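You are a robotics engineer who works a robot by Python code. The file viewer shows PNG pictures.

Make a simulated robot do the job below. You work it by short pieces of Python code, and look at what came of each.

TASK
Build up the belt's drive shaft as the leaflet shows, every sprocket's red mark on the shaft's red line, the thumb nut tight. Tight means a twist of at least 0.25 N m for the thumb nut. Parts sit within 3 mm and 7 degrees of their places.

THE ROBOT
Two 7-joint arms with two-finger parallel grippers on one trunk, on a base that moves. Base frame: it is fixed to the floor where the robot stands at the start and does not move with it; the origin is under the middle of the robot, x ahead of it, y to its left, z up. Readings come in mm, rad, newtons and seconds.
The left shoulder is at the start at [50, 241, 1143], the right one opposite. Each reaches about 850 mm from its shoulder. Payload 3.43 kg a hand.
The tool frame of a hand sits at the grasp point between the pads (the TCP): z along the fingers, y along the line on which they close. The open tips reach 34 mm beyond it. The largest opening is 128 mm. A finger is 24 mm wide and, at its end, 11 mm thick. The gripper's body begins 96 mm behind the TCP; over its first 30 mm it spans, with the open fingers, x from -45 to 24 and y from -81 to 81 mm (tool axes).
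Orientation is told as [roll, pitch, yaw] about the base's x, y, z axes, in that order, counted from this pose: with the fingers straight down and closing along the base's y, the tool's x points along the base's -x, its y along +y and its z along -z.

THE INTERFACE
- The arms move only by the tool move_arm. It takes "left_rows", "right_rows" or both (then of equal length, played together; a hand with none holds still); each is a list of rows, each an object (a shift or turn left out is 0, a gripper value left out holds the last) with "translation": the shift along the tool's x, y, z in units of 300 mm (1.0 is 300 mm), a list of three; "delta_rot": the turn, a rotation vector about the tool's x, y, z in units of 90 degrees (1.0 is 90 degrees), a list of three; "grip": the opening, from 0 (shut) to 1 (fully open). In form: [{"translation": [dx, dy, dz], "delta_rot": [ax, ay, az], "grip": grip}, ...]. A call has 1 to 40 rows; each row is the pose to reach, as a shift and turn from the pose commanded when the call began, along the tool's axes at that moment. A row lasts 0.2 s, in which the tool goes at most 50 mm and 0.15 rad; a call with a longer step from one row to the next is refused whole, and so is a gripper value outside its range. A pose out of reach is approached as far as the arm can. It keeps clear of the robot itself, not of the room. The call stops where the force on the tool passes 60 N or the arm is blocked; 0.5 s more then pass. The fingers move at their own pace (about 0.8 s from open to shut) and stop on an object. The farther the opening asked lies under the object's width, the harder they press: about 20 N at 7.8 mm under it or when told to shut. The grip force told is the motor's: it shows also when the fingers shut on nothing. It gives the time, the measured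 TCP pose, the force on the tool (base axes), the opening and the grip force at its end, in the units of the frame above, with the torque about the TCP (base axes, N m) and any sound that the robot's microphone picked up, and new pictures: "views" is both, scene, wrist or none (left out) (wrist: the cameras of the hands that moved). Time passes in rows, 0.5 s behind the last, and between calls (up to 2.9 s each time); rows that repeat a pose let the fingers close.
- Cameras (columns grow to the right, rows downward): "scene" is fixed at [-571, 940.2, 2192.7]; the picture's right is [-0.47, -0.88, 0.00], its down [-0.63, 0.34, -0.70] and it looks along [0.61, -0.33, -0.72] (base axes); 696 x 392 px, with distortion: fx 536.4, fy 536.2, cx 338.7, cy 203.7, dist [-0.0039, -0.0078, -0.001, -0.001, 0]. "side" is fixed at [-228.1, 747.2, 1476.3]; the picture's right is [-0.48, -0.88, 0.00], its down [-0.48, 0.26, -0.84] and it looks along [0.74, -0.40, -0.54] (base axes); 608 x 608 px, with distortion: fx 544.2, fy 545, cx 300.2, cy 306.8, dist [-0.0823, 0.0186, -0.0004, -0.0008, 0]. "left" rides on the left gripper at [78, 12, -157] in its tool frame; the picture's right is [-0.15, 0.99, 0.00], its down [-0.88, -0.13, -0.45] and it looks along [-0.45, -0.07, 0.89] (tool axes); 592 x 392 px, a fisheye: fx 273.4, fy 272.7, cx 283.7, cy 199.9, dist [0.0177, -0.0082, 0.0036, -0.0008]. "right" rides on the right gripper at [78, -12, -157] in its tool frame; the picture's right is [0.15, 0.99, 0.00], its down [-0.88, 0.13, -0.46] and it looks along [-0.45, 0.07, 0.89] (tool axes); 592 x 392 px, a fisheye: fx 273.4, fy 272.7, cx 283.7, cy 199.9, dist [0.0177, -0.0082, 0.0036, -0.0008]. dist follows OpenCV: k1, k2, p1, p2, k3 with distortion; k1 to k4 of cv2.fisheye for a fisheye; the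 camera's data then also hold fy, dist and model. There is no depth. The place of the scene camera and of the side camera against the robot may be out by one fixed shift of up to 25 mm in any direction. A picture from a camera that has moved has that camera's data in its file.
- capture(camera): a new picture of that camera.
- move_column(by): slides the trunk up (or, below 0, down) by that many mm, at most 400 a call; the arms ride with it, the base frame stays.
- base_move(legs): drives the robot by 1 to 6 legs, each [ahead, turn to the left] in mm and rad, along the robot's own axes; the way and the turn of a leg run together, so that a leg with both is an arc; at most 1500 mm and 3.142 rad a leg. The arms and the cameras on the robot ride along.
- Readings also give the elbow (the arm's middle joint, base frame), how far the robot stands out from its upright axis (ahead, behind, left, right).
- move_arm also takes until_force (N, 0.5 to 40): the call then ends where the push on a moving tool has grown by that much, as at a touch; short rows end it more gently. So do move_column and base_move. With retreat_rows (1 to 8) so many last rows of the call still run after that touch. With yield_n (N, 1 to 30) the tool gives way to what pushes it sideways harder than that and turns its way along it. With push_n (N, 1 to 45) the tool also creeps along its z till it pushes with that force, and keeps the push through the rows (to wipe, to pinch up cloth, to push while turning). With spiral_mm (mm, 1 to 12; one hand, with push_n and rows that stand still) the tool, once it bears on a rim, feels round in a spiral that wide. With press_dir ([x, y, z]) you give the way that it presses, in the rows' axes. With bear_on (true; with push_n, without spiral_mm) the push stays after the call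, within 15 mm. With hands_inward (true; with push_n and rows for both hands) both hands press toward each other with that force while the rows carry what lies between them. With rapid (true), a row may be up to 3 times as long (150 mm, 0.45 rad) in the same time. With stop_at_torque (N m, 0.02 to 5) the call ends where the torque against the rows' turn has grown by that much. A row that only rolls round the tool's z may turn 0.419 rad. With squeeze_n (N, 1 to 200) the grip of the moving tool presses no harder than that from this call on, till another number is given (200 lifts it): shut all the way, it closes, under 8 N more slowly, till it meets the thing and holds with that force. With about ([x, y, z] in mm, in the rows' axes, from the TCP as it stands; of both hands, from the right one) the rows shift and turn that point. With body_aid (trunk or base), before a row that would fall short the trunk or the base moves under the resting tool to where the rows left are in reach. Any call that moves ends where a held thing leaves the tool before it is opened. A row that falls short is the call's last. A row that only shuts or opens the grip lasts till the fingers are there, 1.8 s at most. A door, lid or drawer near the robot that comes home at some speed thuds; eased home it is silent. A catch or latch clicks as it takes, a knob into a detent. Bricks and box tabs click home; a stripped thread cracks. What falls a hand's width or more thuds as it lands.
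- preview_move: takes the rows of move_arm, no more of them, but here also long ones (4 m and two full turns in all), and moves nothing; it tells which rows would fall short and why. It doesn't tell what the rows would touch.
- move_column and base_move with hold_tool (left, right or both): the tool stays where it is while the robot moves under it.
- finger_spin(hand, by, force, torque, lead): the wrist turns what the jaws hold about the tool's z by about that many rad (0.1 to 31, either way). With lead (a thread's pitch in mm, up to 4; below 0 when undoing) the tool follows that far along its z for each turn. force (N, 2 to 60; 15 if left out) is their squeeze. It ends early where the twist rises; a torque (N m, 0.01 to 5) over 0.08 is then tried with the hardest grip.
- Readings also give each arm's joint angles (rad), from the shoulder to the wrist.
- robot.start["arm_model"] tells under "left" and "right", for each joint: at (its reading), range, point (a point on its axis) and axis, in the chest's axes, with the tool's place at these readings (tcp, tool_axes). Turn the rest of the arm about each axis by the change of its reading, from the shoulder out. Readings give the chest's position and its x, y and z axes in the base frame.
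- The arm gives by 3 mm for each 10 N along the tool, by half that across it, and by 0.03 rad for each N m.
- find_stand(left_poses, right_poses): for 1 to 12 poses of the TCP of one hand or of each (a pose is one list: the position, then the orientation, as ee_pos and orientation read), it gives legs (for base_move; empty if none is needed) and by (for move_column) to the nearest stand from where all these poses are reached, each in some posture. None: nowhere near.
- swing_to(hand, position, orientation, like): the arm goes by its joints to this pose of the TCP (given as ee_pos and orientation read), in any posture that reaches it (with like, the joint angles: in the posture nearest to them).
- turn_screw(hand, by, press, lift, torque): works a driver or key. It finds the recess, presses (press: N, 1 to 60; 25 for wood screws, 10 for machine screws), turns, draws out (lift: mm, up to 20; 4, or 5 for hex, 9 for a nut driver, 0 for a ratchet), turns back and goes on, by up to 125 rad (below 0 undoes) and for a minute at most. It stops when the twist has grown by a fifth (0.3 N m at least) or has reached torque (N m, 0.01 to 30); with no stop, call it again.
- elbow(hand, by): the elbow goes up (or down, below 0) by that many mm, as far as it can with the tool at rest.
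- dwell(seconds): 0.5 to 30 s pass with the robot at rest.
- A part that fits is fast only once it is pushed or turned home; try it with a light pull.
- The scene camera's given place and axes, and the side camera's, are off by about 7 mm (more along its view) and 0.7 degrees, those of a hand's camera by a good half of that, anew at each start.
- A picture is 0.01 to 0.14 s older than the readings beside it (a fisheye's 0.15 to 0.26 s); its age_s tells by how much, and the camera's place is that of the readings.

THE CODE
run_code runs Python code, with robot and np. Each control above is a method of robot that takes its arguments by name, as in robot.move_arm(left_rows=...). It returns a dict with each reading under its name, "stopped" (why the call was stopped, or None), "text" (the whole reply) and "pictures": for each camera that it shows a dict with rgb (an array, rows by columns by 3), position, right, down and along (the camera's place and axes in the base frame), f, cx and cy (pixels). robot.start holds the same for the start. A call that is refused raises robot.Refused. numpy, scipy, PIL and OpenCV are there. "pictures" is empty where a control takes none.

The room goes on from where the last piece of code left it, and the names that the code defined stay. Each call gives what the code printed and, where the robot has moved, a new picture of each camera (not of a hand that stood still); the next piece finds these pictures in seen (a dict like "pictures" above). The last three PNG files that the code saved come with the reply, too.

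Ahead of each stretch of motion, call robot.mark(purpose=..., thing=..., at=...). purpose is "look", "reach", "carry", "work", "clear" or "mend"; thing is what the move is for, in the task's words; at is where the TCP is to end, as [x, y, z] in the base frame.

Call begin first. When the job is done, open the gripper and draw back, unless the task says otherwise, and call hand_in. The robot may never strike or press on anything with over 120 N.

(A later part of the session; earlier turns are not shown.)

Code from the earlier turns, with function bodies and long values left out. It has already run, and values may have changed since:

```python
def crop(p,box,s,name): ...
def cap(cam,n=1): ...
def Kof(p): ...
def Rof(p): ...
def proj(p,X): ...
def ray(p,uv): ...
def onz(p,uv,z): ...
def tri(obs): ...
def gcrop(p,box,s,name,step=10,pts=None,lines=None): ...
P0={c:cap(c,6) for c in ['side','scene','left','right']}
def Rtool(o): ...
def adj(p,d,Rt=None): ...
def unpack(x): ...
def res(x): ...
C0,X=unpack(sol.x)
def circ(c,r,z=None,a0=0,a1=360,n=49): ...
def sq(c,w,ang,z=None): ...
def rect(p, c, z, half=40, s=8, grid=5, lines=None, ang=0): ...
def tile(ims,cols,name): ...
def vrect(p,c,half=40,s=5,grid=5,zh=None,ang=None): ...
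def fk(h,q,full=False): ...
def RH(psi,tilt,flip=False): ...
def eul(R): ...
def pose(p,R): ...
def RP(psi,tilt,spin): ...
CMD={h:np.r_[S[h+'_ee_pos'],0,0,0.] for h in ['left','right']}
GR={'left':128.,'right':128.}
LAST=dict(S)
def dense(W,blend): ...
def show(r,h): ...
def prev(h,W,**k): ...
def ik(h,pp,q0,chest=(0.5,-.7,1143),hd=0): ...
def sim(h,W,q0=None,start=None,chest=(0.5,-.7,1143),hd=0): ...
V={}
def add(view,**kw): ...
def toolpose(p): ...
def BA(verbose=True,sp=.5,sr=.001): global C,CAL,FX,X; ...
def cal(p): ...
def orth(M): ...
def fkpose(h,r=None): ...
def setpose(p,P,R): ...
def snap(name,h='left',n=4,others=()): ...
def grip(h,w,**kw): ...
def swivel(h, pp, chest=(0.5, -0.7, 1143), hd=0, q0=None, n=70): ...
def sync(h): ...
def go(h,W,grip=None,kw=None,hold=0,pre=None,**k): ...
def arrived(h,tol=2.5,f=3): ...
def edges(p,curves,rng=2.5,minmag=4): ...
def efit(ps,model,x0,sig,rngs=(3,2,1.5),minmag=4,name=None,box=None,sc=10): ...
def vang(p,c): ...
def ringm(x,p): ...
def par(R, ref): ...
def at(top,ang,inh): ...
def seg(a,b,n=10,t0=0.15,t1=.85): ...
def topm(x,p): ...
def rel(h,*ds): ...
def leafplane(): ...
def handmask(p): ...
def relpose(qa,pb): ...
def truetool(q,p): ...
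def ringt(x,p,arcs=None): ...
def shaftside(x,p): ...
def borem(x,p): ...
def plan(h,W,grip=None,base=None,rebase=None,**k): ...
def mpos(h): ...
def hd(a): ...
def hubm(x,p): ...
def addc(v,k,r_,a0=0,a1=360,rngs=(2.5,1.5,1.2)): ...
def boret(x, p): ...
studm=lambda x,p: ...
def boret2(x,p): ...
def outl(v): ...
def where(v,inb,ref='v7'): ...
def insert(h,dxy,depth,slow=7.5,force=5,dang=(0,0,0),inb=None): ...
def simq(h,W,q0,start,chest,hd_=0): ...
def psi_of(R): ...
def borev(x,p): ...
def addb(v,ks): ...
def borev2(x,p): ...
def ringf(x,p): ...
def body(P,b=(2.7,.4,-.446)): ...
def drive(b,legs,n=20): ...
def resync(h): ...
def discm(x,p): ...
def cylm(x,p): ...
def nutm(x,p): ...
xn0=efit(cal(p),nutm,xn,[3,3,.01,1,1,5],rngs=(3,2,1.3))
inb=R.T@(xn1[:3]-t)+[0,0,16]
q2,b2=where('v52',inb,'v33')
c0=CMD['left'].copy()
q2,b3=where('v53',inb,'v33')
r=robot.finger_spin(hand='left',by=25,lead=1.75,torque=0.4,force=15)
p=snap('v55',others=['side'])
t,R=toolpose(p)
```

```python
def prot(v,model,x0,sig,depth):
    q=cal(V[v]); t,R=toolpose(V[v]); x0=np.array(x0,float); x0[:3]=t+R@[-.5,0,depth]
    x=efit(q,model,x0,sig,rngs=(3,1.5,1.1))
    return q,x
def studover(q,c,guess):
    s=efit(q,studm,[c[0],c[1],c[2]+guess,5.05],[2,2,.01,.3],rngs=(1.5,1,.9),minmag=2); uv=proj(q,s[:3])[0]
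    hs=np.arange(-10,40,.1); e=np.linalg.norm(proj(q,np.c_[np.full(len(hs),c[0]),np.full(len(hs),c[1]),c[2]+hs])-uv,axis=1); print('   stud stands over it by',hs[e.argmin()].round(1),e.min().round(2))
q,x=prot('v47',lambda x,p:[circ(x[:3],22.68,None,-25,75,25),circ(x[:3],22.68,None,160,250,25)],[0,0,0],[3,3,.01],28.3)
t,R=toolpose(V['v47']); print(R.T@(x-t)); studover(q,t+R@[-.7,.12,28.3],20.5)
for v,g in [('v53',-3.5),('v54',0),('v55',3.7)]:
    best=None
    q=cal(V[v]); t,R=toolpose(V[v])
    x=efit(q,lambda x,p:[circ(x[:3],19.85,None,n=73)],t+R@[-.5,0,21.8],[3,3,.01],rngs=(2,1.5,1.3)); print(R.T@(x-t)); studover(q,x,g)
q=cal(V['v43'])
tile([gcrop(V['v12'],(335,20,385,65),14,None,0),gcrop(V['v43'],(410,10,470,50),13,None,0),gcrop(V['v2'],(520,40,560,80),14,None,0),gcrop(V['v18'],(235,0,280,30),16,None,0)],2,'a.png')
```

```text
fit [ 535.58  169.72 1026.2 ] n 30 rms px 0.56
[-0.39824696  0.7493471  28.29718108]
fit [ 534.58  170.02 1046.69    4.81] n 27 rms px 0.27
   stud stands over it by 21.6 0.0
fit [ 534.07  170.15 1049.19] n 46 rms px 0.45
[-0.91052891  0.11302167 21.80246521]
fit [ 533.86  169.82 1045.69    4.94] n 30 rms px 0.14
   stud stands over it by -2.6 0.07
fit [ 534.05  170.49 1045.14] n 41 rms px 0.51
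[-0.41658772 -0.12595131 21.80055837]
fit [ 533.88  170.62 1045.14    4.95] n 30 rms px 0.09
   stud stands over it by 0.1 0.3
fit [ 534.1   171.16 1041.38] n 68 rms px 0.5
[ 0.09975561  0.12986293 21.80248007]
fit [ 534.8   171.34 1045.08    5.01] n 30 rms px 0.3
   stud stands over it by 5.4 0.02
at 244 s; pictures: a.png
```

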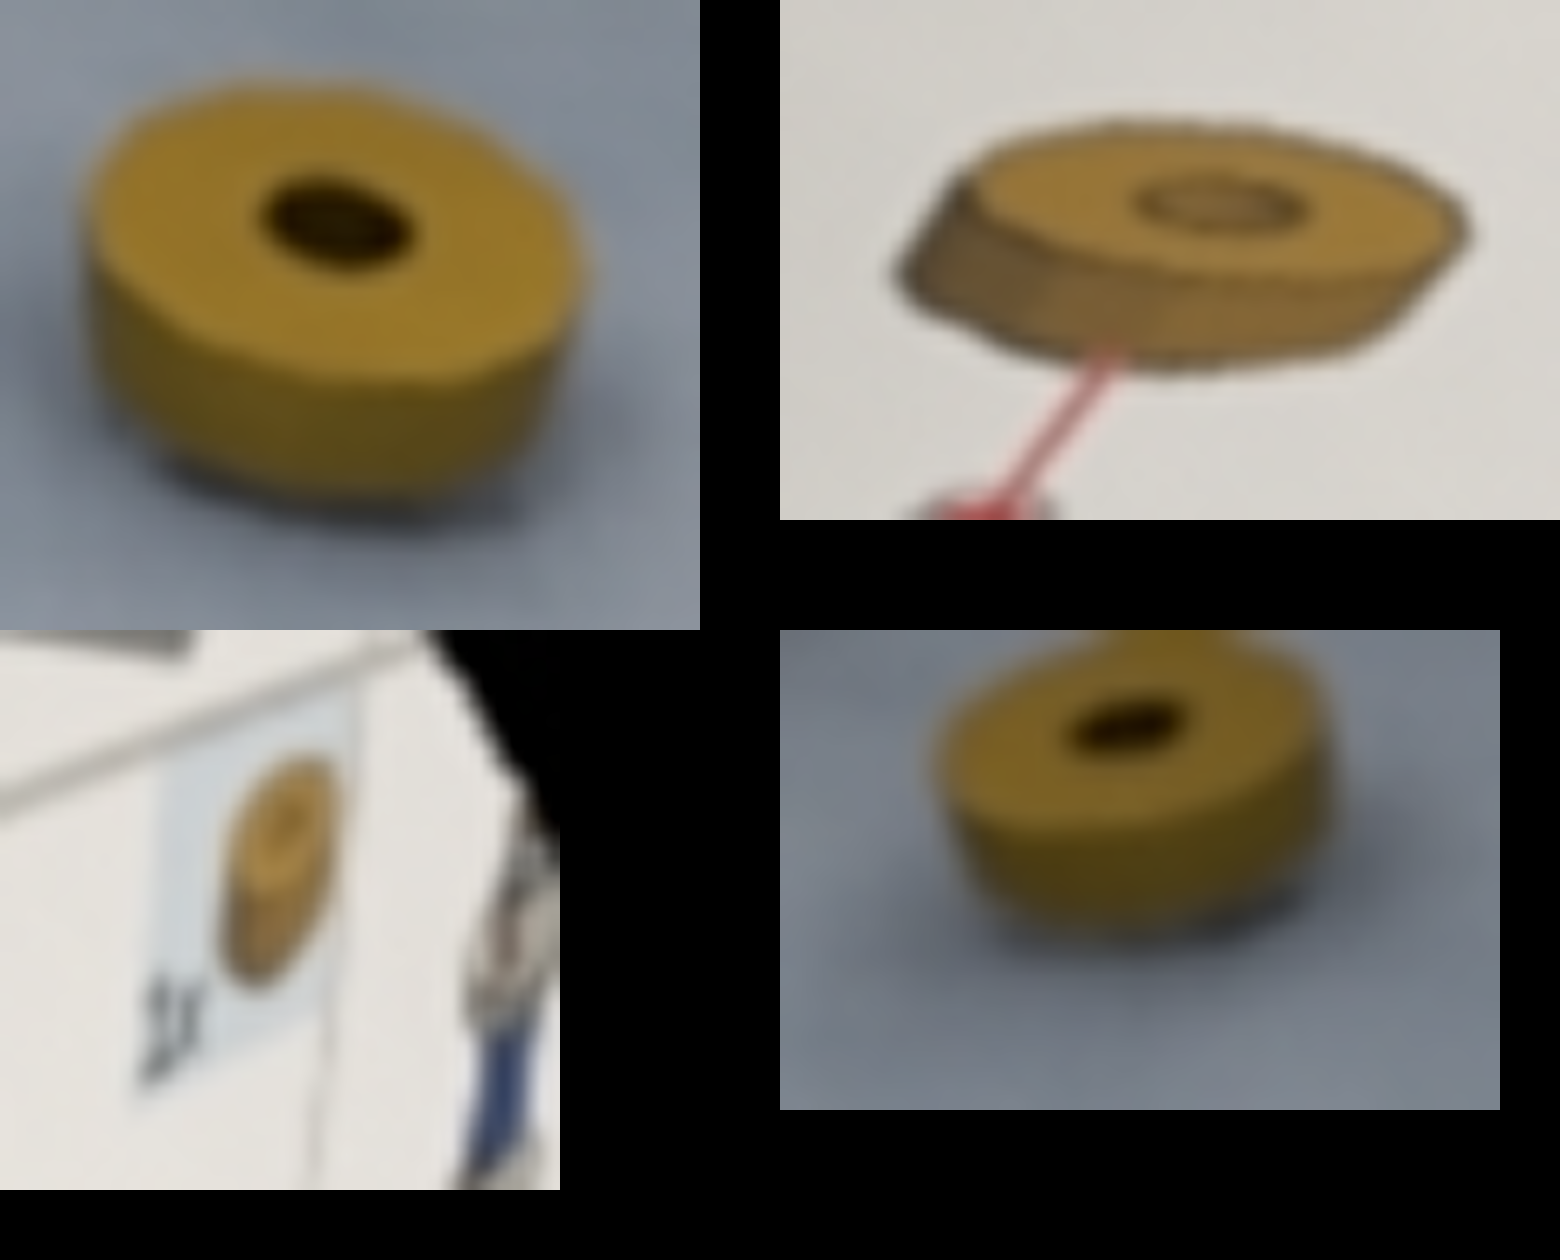

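```python
q=cal(V['v55']); t,R=toolpose(V['v55'])
best=[efit(q,lambda x,p:nutm([*x[:3],6,20.24,x[3]],p)[1:],[*(t+R@[0,0,21.8]),a],[3,3,.01,20],rngs=(2,1.3,1)) for a in (0,15)]
xn=best[1]
def poly(x,z): 
    a=np.radians(x[3]+30*np.arange(13)); return np.c_[x[0]+20.24*np.cos(a),x[1]+20.24*np.sin(a),np.full(13,z)]
L=[proj(q,poly(xn,xn[2])),proj(q,poly(xn,xn[2]-16)),proj(q,circ(xn,22.7,xn[2]-16)),proj(q,circ(xn,25.2,xn[2]-23.6))]
sd=dict(C['side'],rgb=cap('side',10)['rgb']); c=[*X['stud'][:2],0,xn[3]]; zt=X['stud'][2]-4.8
L2=[proj(sd,poly(c,zt)),proj(sd,poly(c,zt-16)),proj(sd,circ(c,22.7,zt-16)),proj(sd,circ(c,22.7,zt-23.6))]
s48=dict(C['side'],rgb=V['v48_side']['rgb'])
q49=cal(V['v49']); c49=[*xn0[:3],xn0[5]]
c0_=[*X['nut'],0]
tile([gcrop(q,(245,135,320,210),8,None,0,lines=L),gcrop(q,(245,135,320,210),8,None,0),gcrop(q49,(245,135,320,210),8,None,0,lines=[proj(q49,poly(c49,xn0[2]-d)) for d in (0,16)]),
 gcrop(sd,(352,208,392,248),15,None,0,lines=L2),gcrop(s48,(352,208,392,248),15,None,0,lines=L2),gcrop(C['side'],(132,352,172,392),15,None,0,lines=[proj(C['side'],poly(c0_,X['nut'][2]-d)) for d in (0,16)])],3,'a.png')
```

```text
fit [ 534.11  171.13 1041.39    6.3 ] n 57 rms px 0.25
fit [ 534.11  171.12 1041.39    6.66] n 57 rms px 0.21
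at 244 s; pictures: a.png
```

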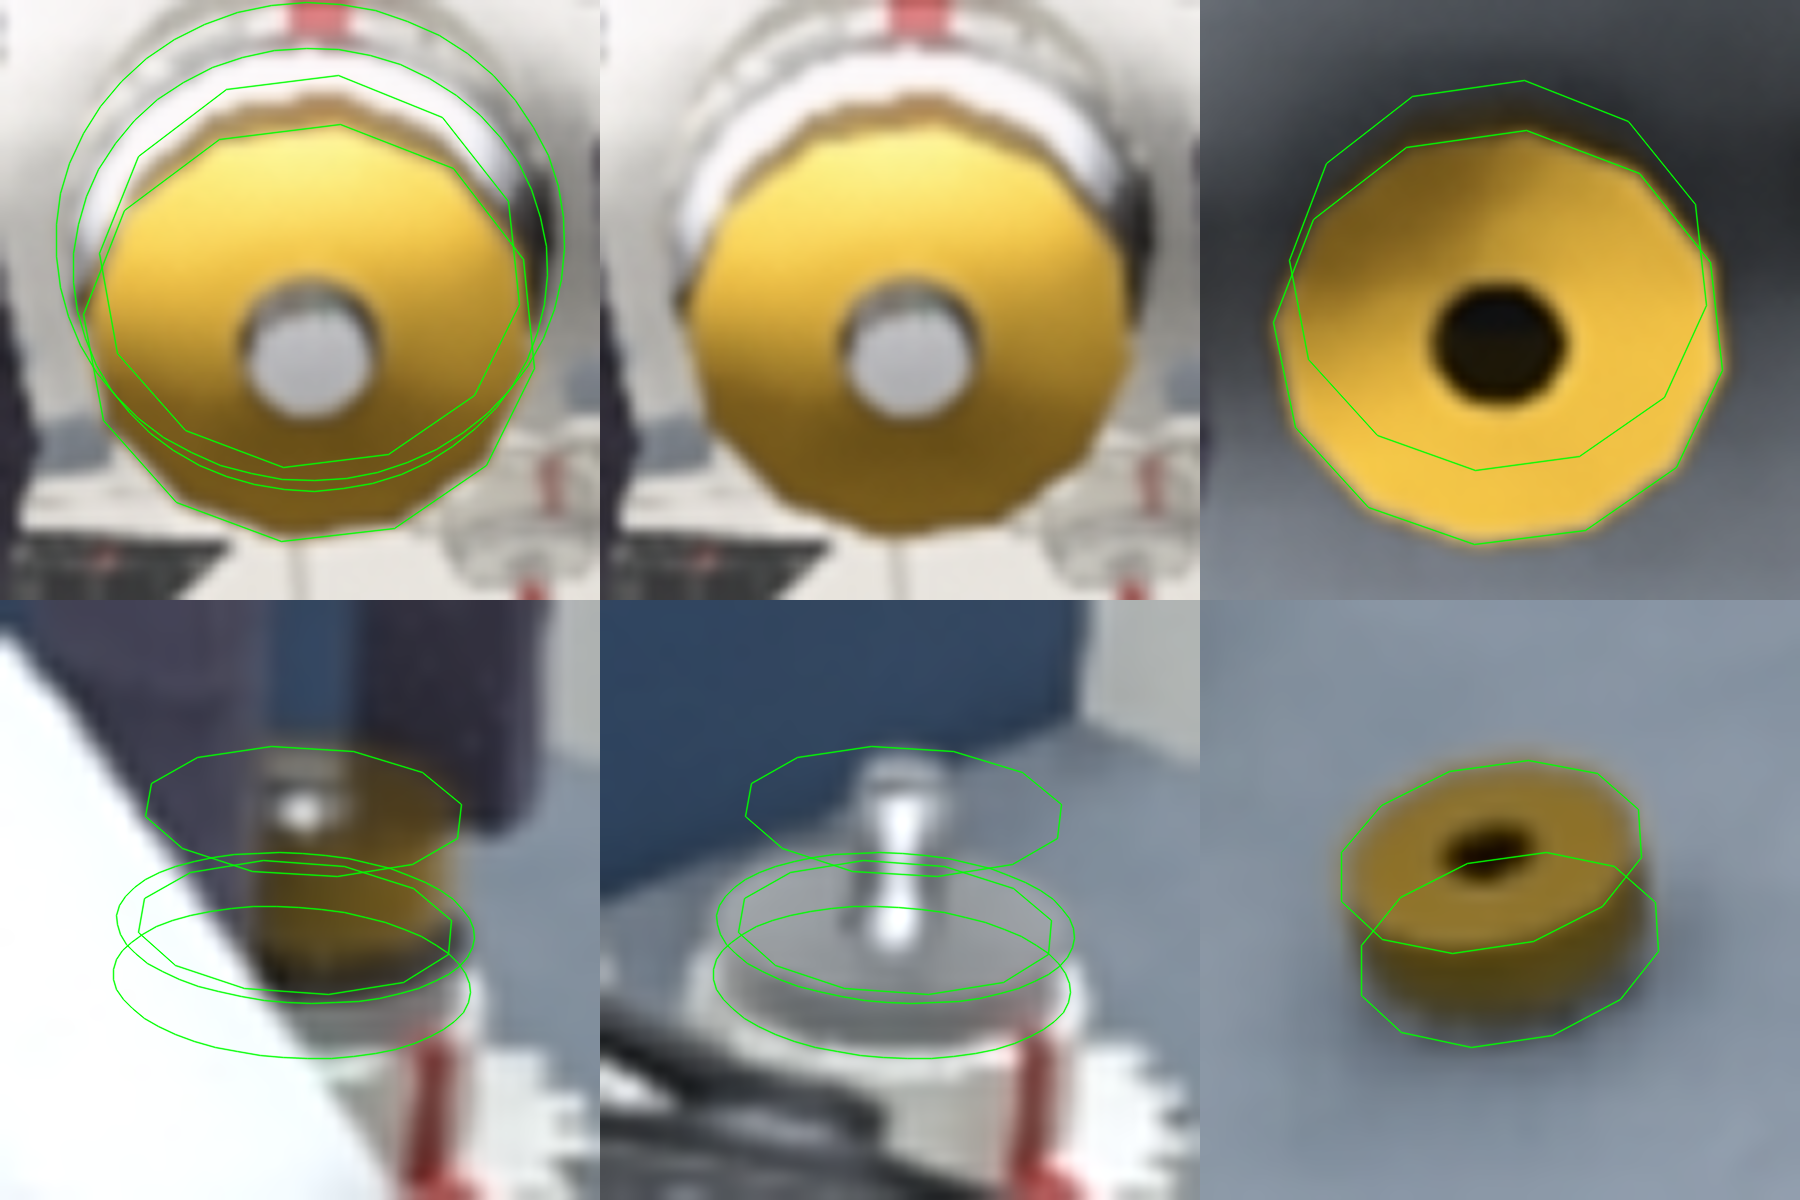

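```python
GR['left']=58.5; a=list(CMD['left'][3:])
robot.mark(purpose='clear',thing='thumb nut',at=[490,330,1130])
r=go('left',[[534,171,1130,*a],[490,330,1130,*a]],grip=100,blend=25,step=32)
p=snap('v56',others=['side','scene'])
tile([gcrop(V['v56_scene'],(345,135,415,230),9,None,0),gcrop(p,(60,60,330,270),4,None,0)],2,'a.png')
tile([gcrop(P0['scene'],(170,70,450,335),3,None,0),gcrop(V['v56_scene'],(170,70,450,335),3,None,0)],2,'b.png')
```

```text
9 rows
left t 246.4 pos [ 489.4  330.6 1128.8] err [-0.6  0.6 -1.2] roterr deg [-0.66  0.1  -0.06]
   F [-0.5, 0.3, 0.1] T [0.01, 0.0, 0.0] grip 98.4 0.0 q [0.206, 1.974, 0.361, 1.986, -0.941, 1.878, -1.319] elbow [436.2, 606.9, 1260.3] chest [4.3, 307.3, 1130.9] stopped None
    {"left joints allow a turn about the tool's z of": [1.745, -4.712]}
   fk-cmd [-0.77  0.06 -1.46]
v56 fk-cmd [-0.77  0.06 -1.46] [-0.56  0.14  0.05] ee-fk [0.2 0.5 0.3] cam-fk [ 1.5  0.  -0.5]
at 246 s; pictures: scene, left, side, b.png
```

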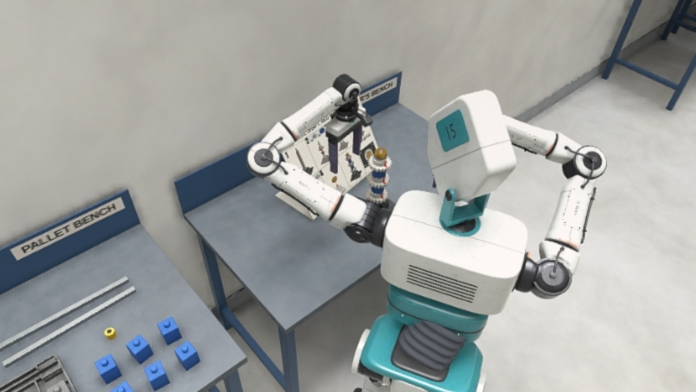

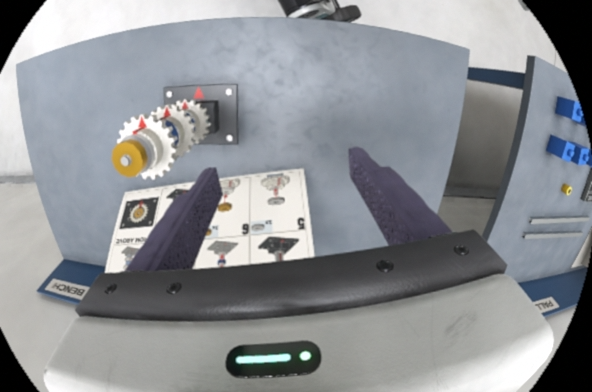

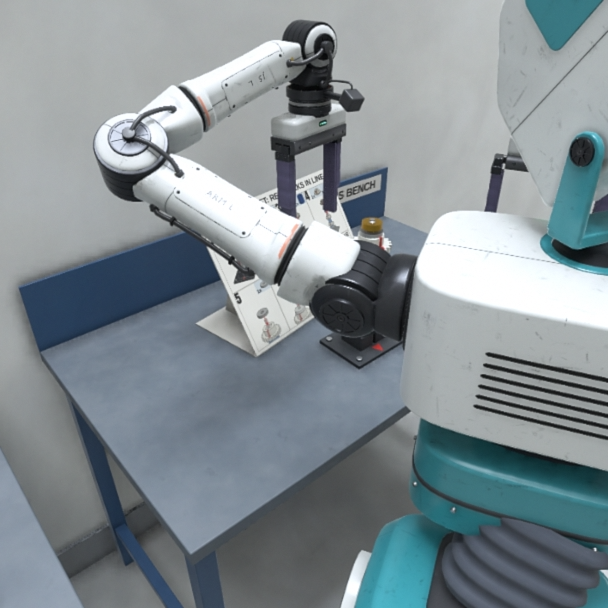

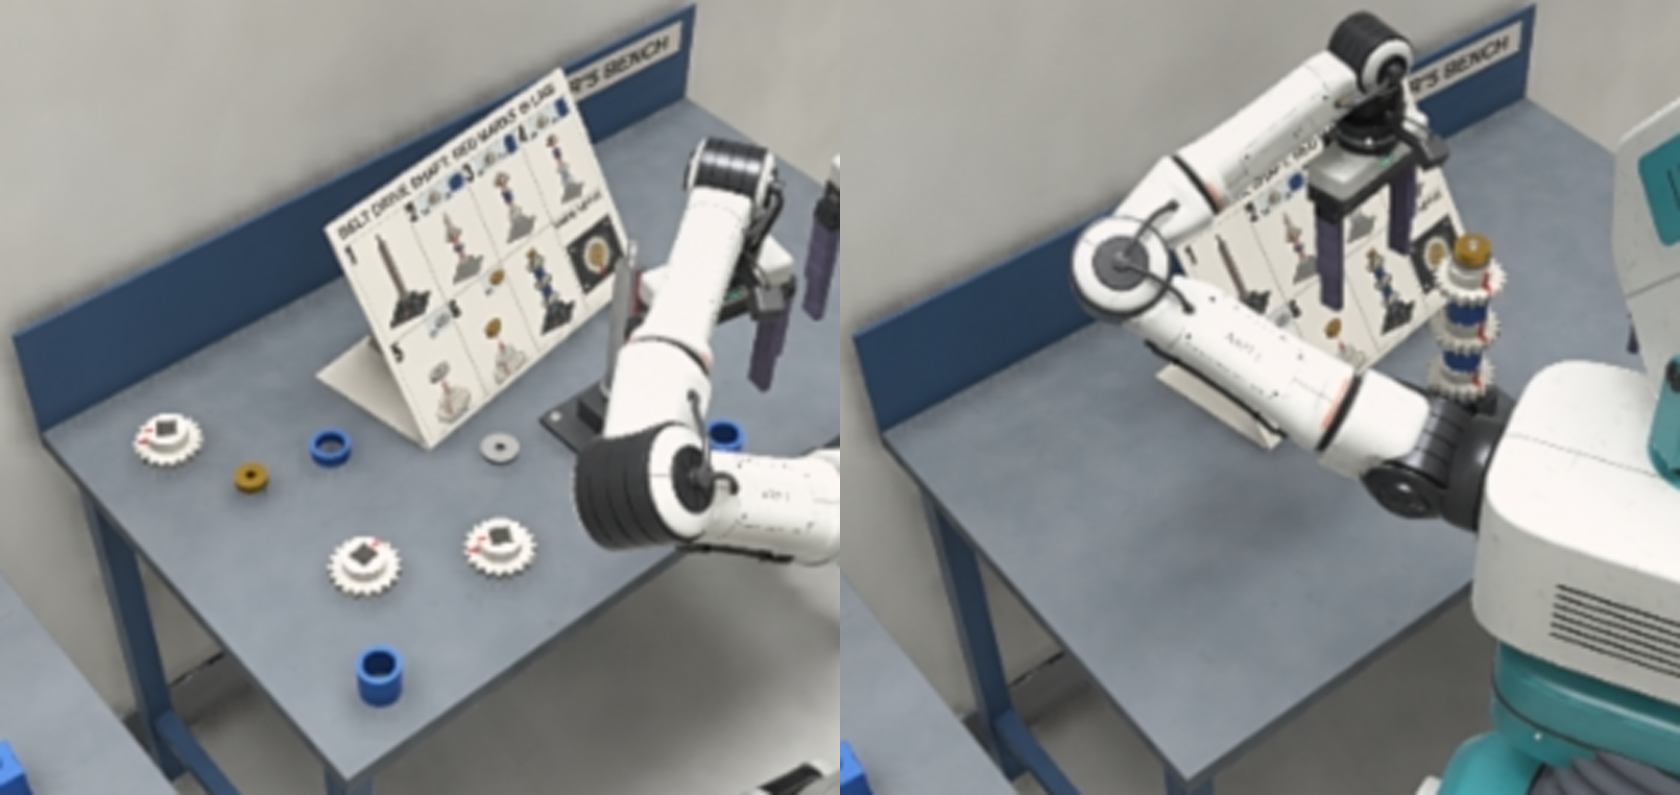

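Request:
hand_in()

```text
Handed in.
```

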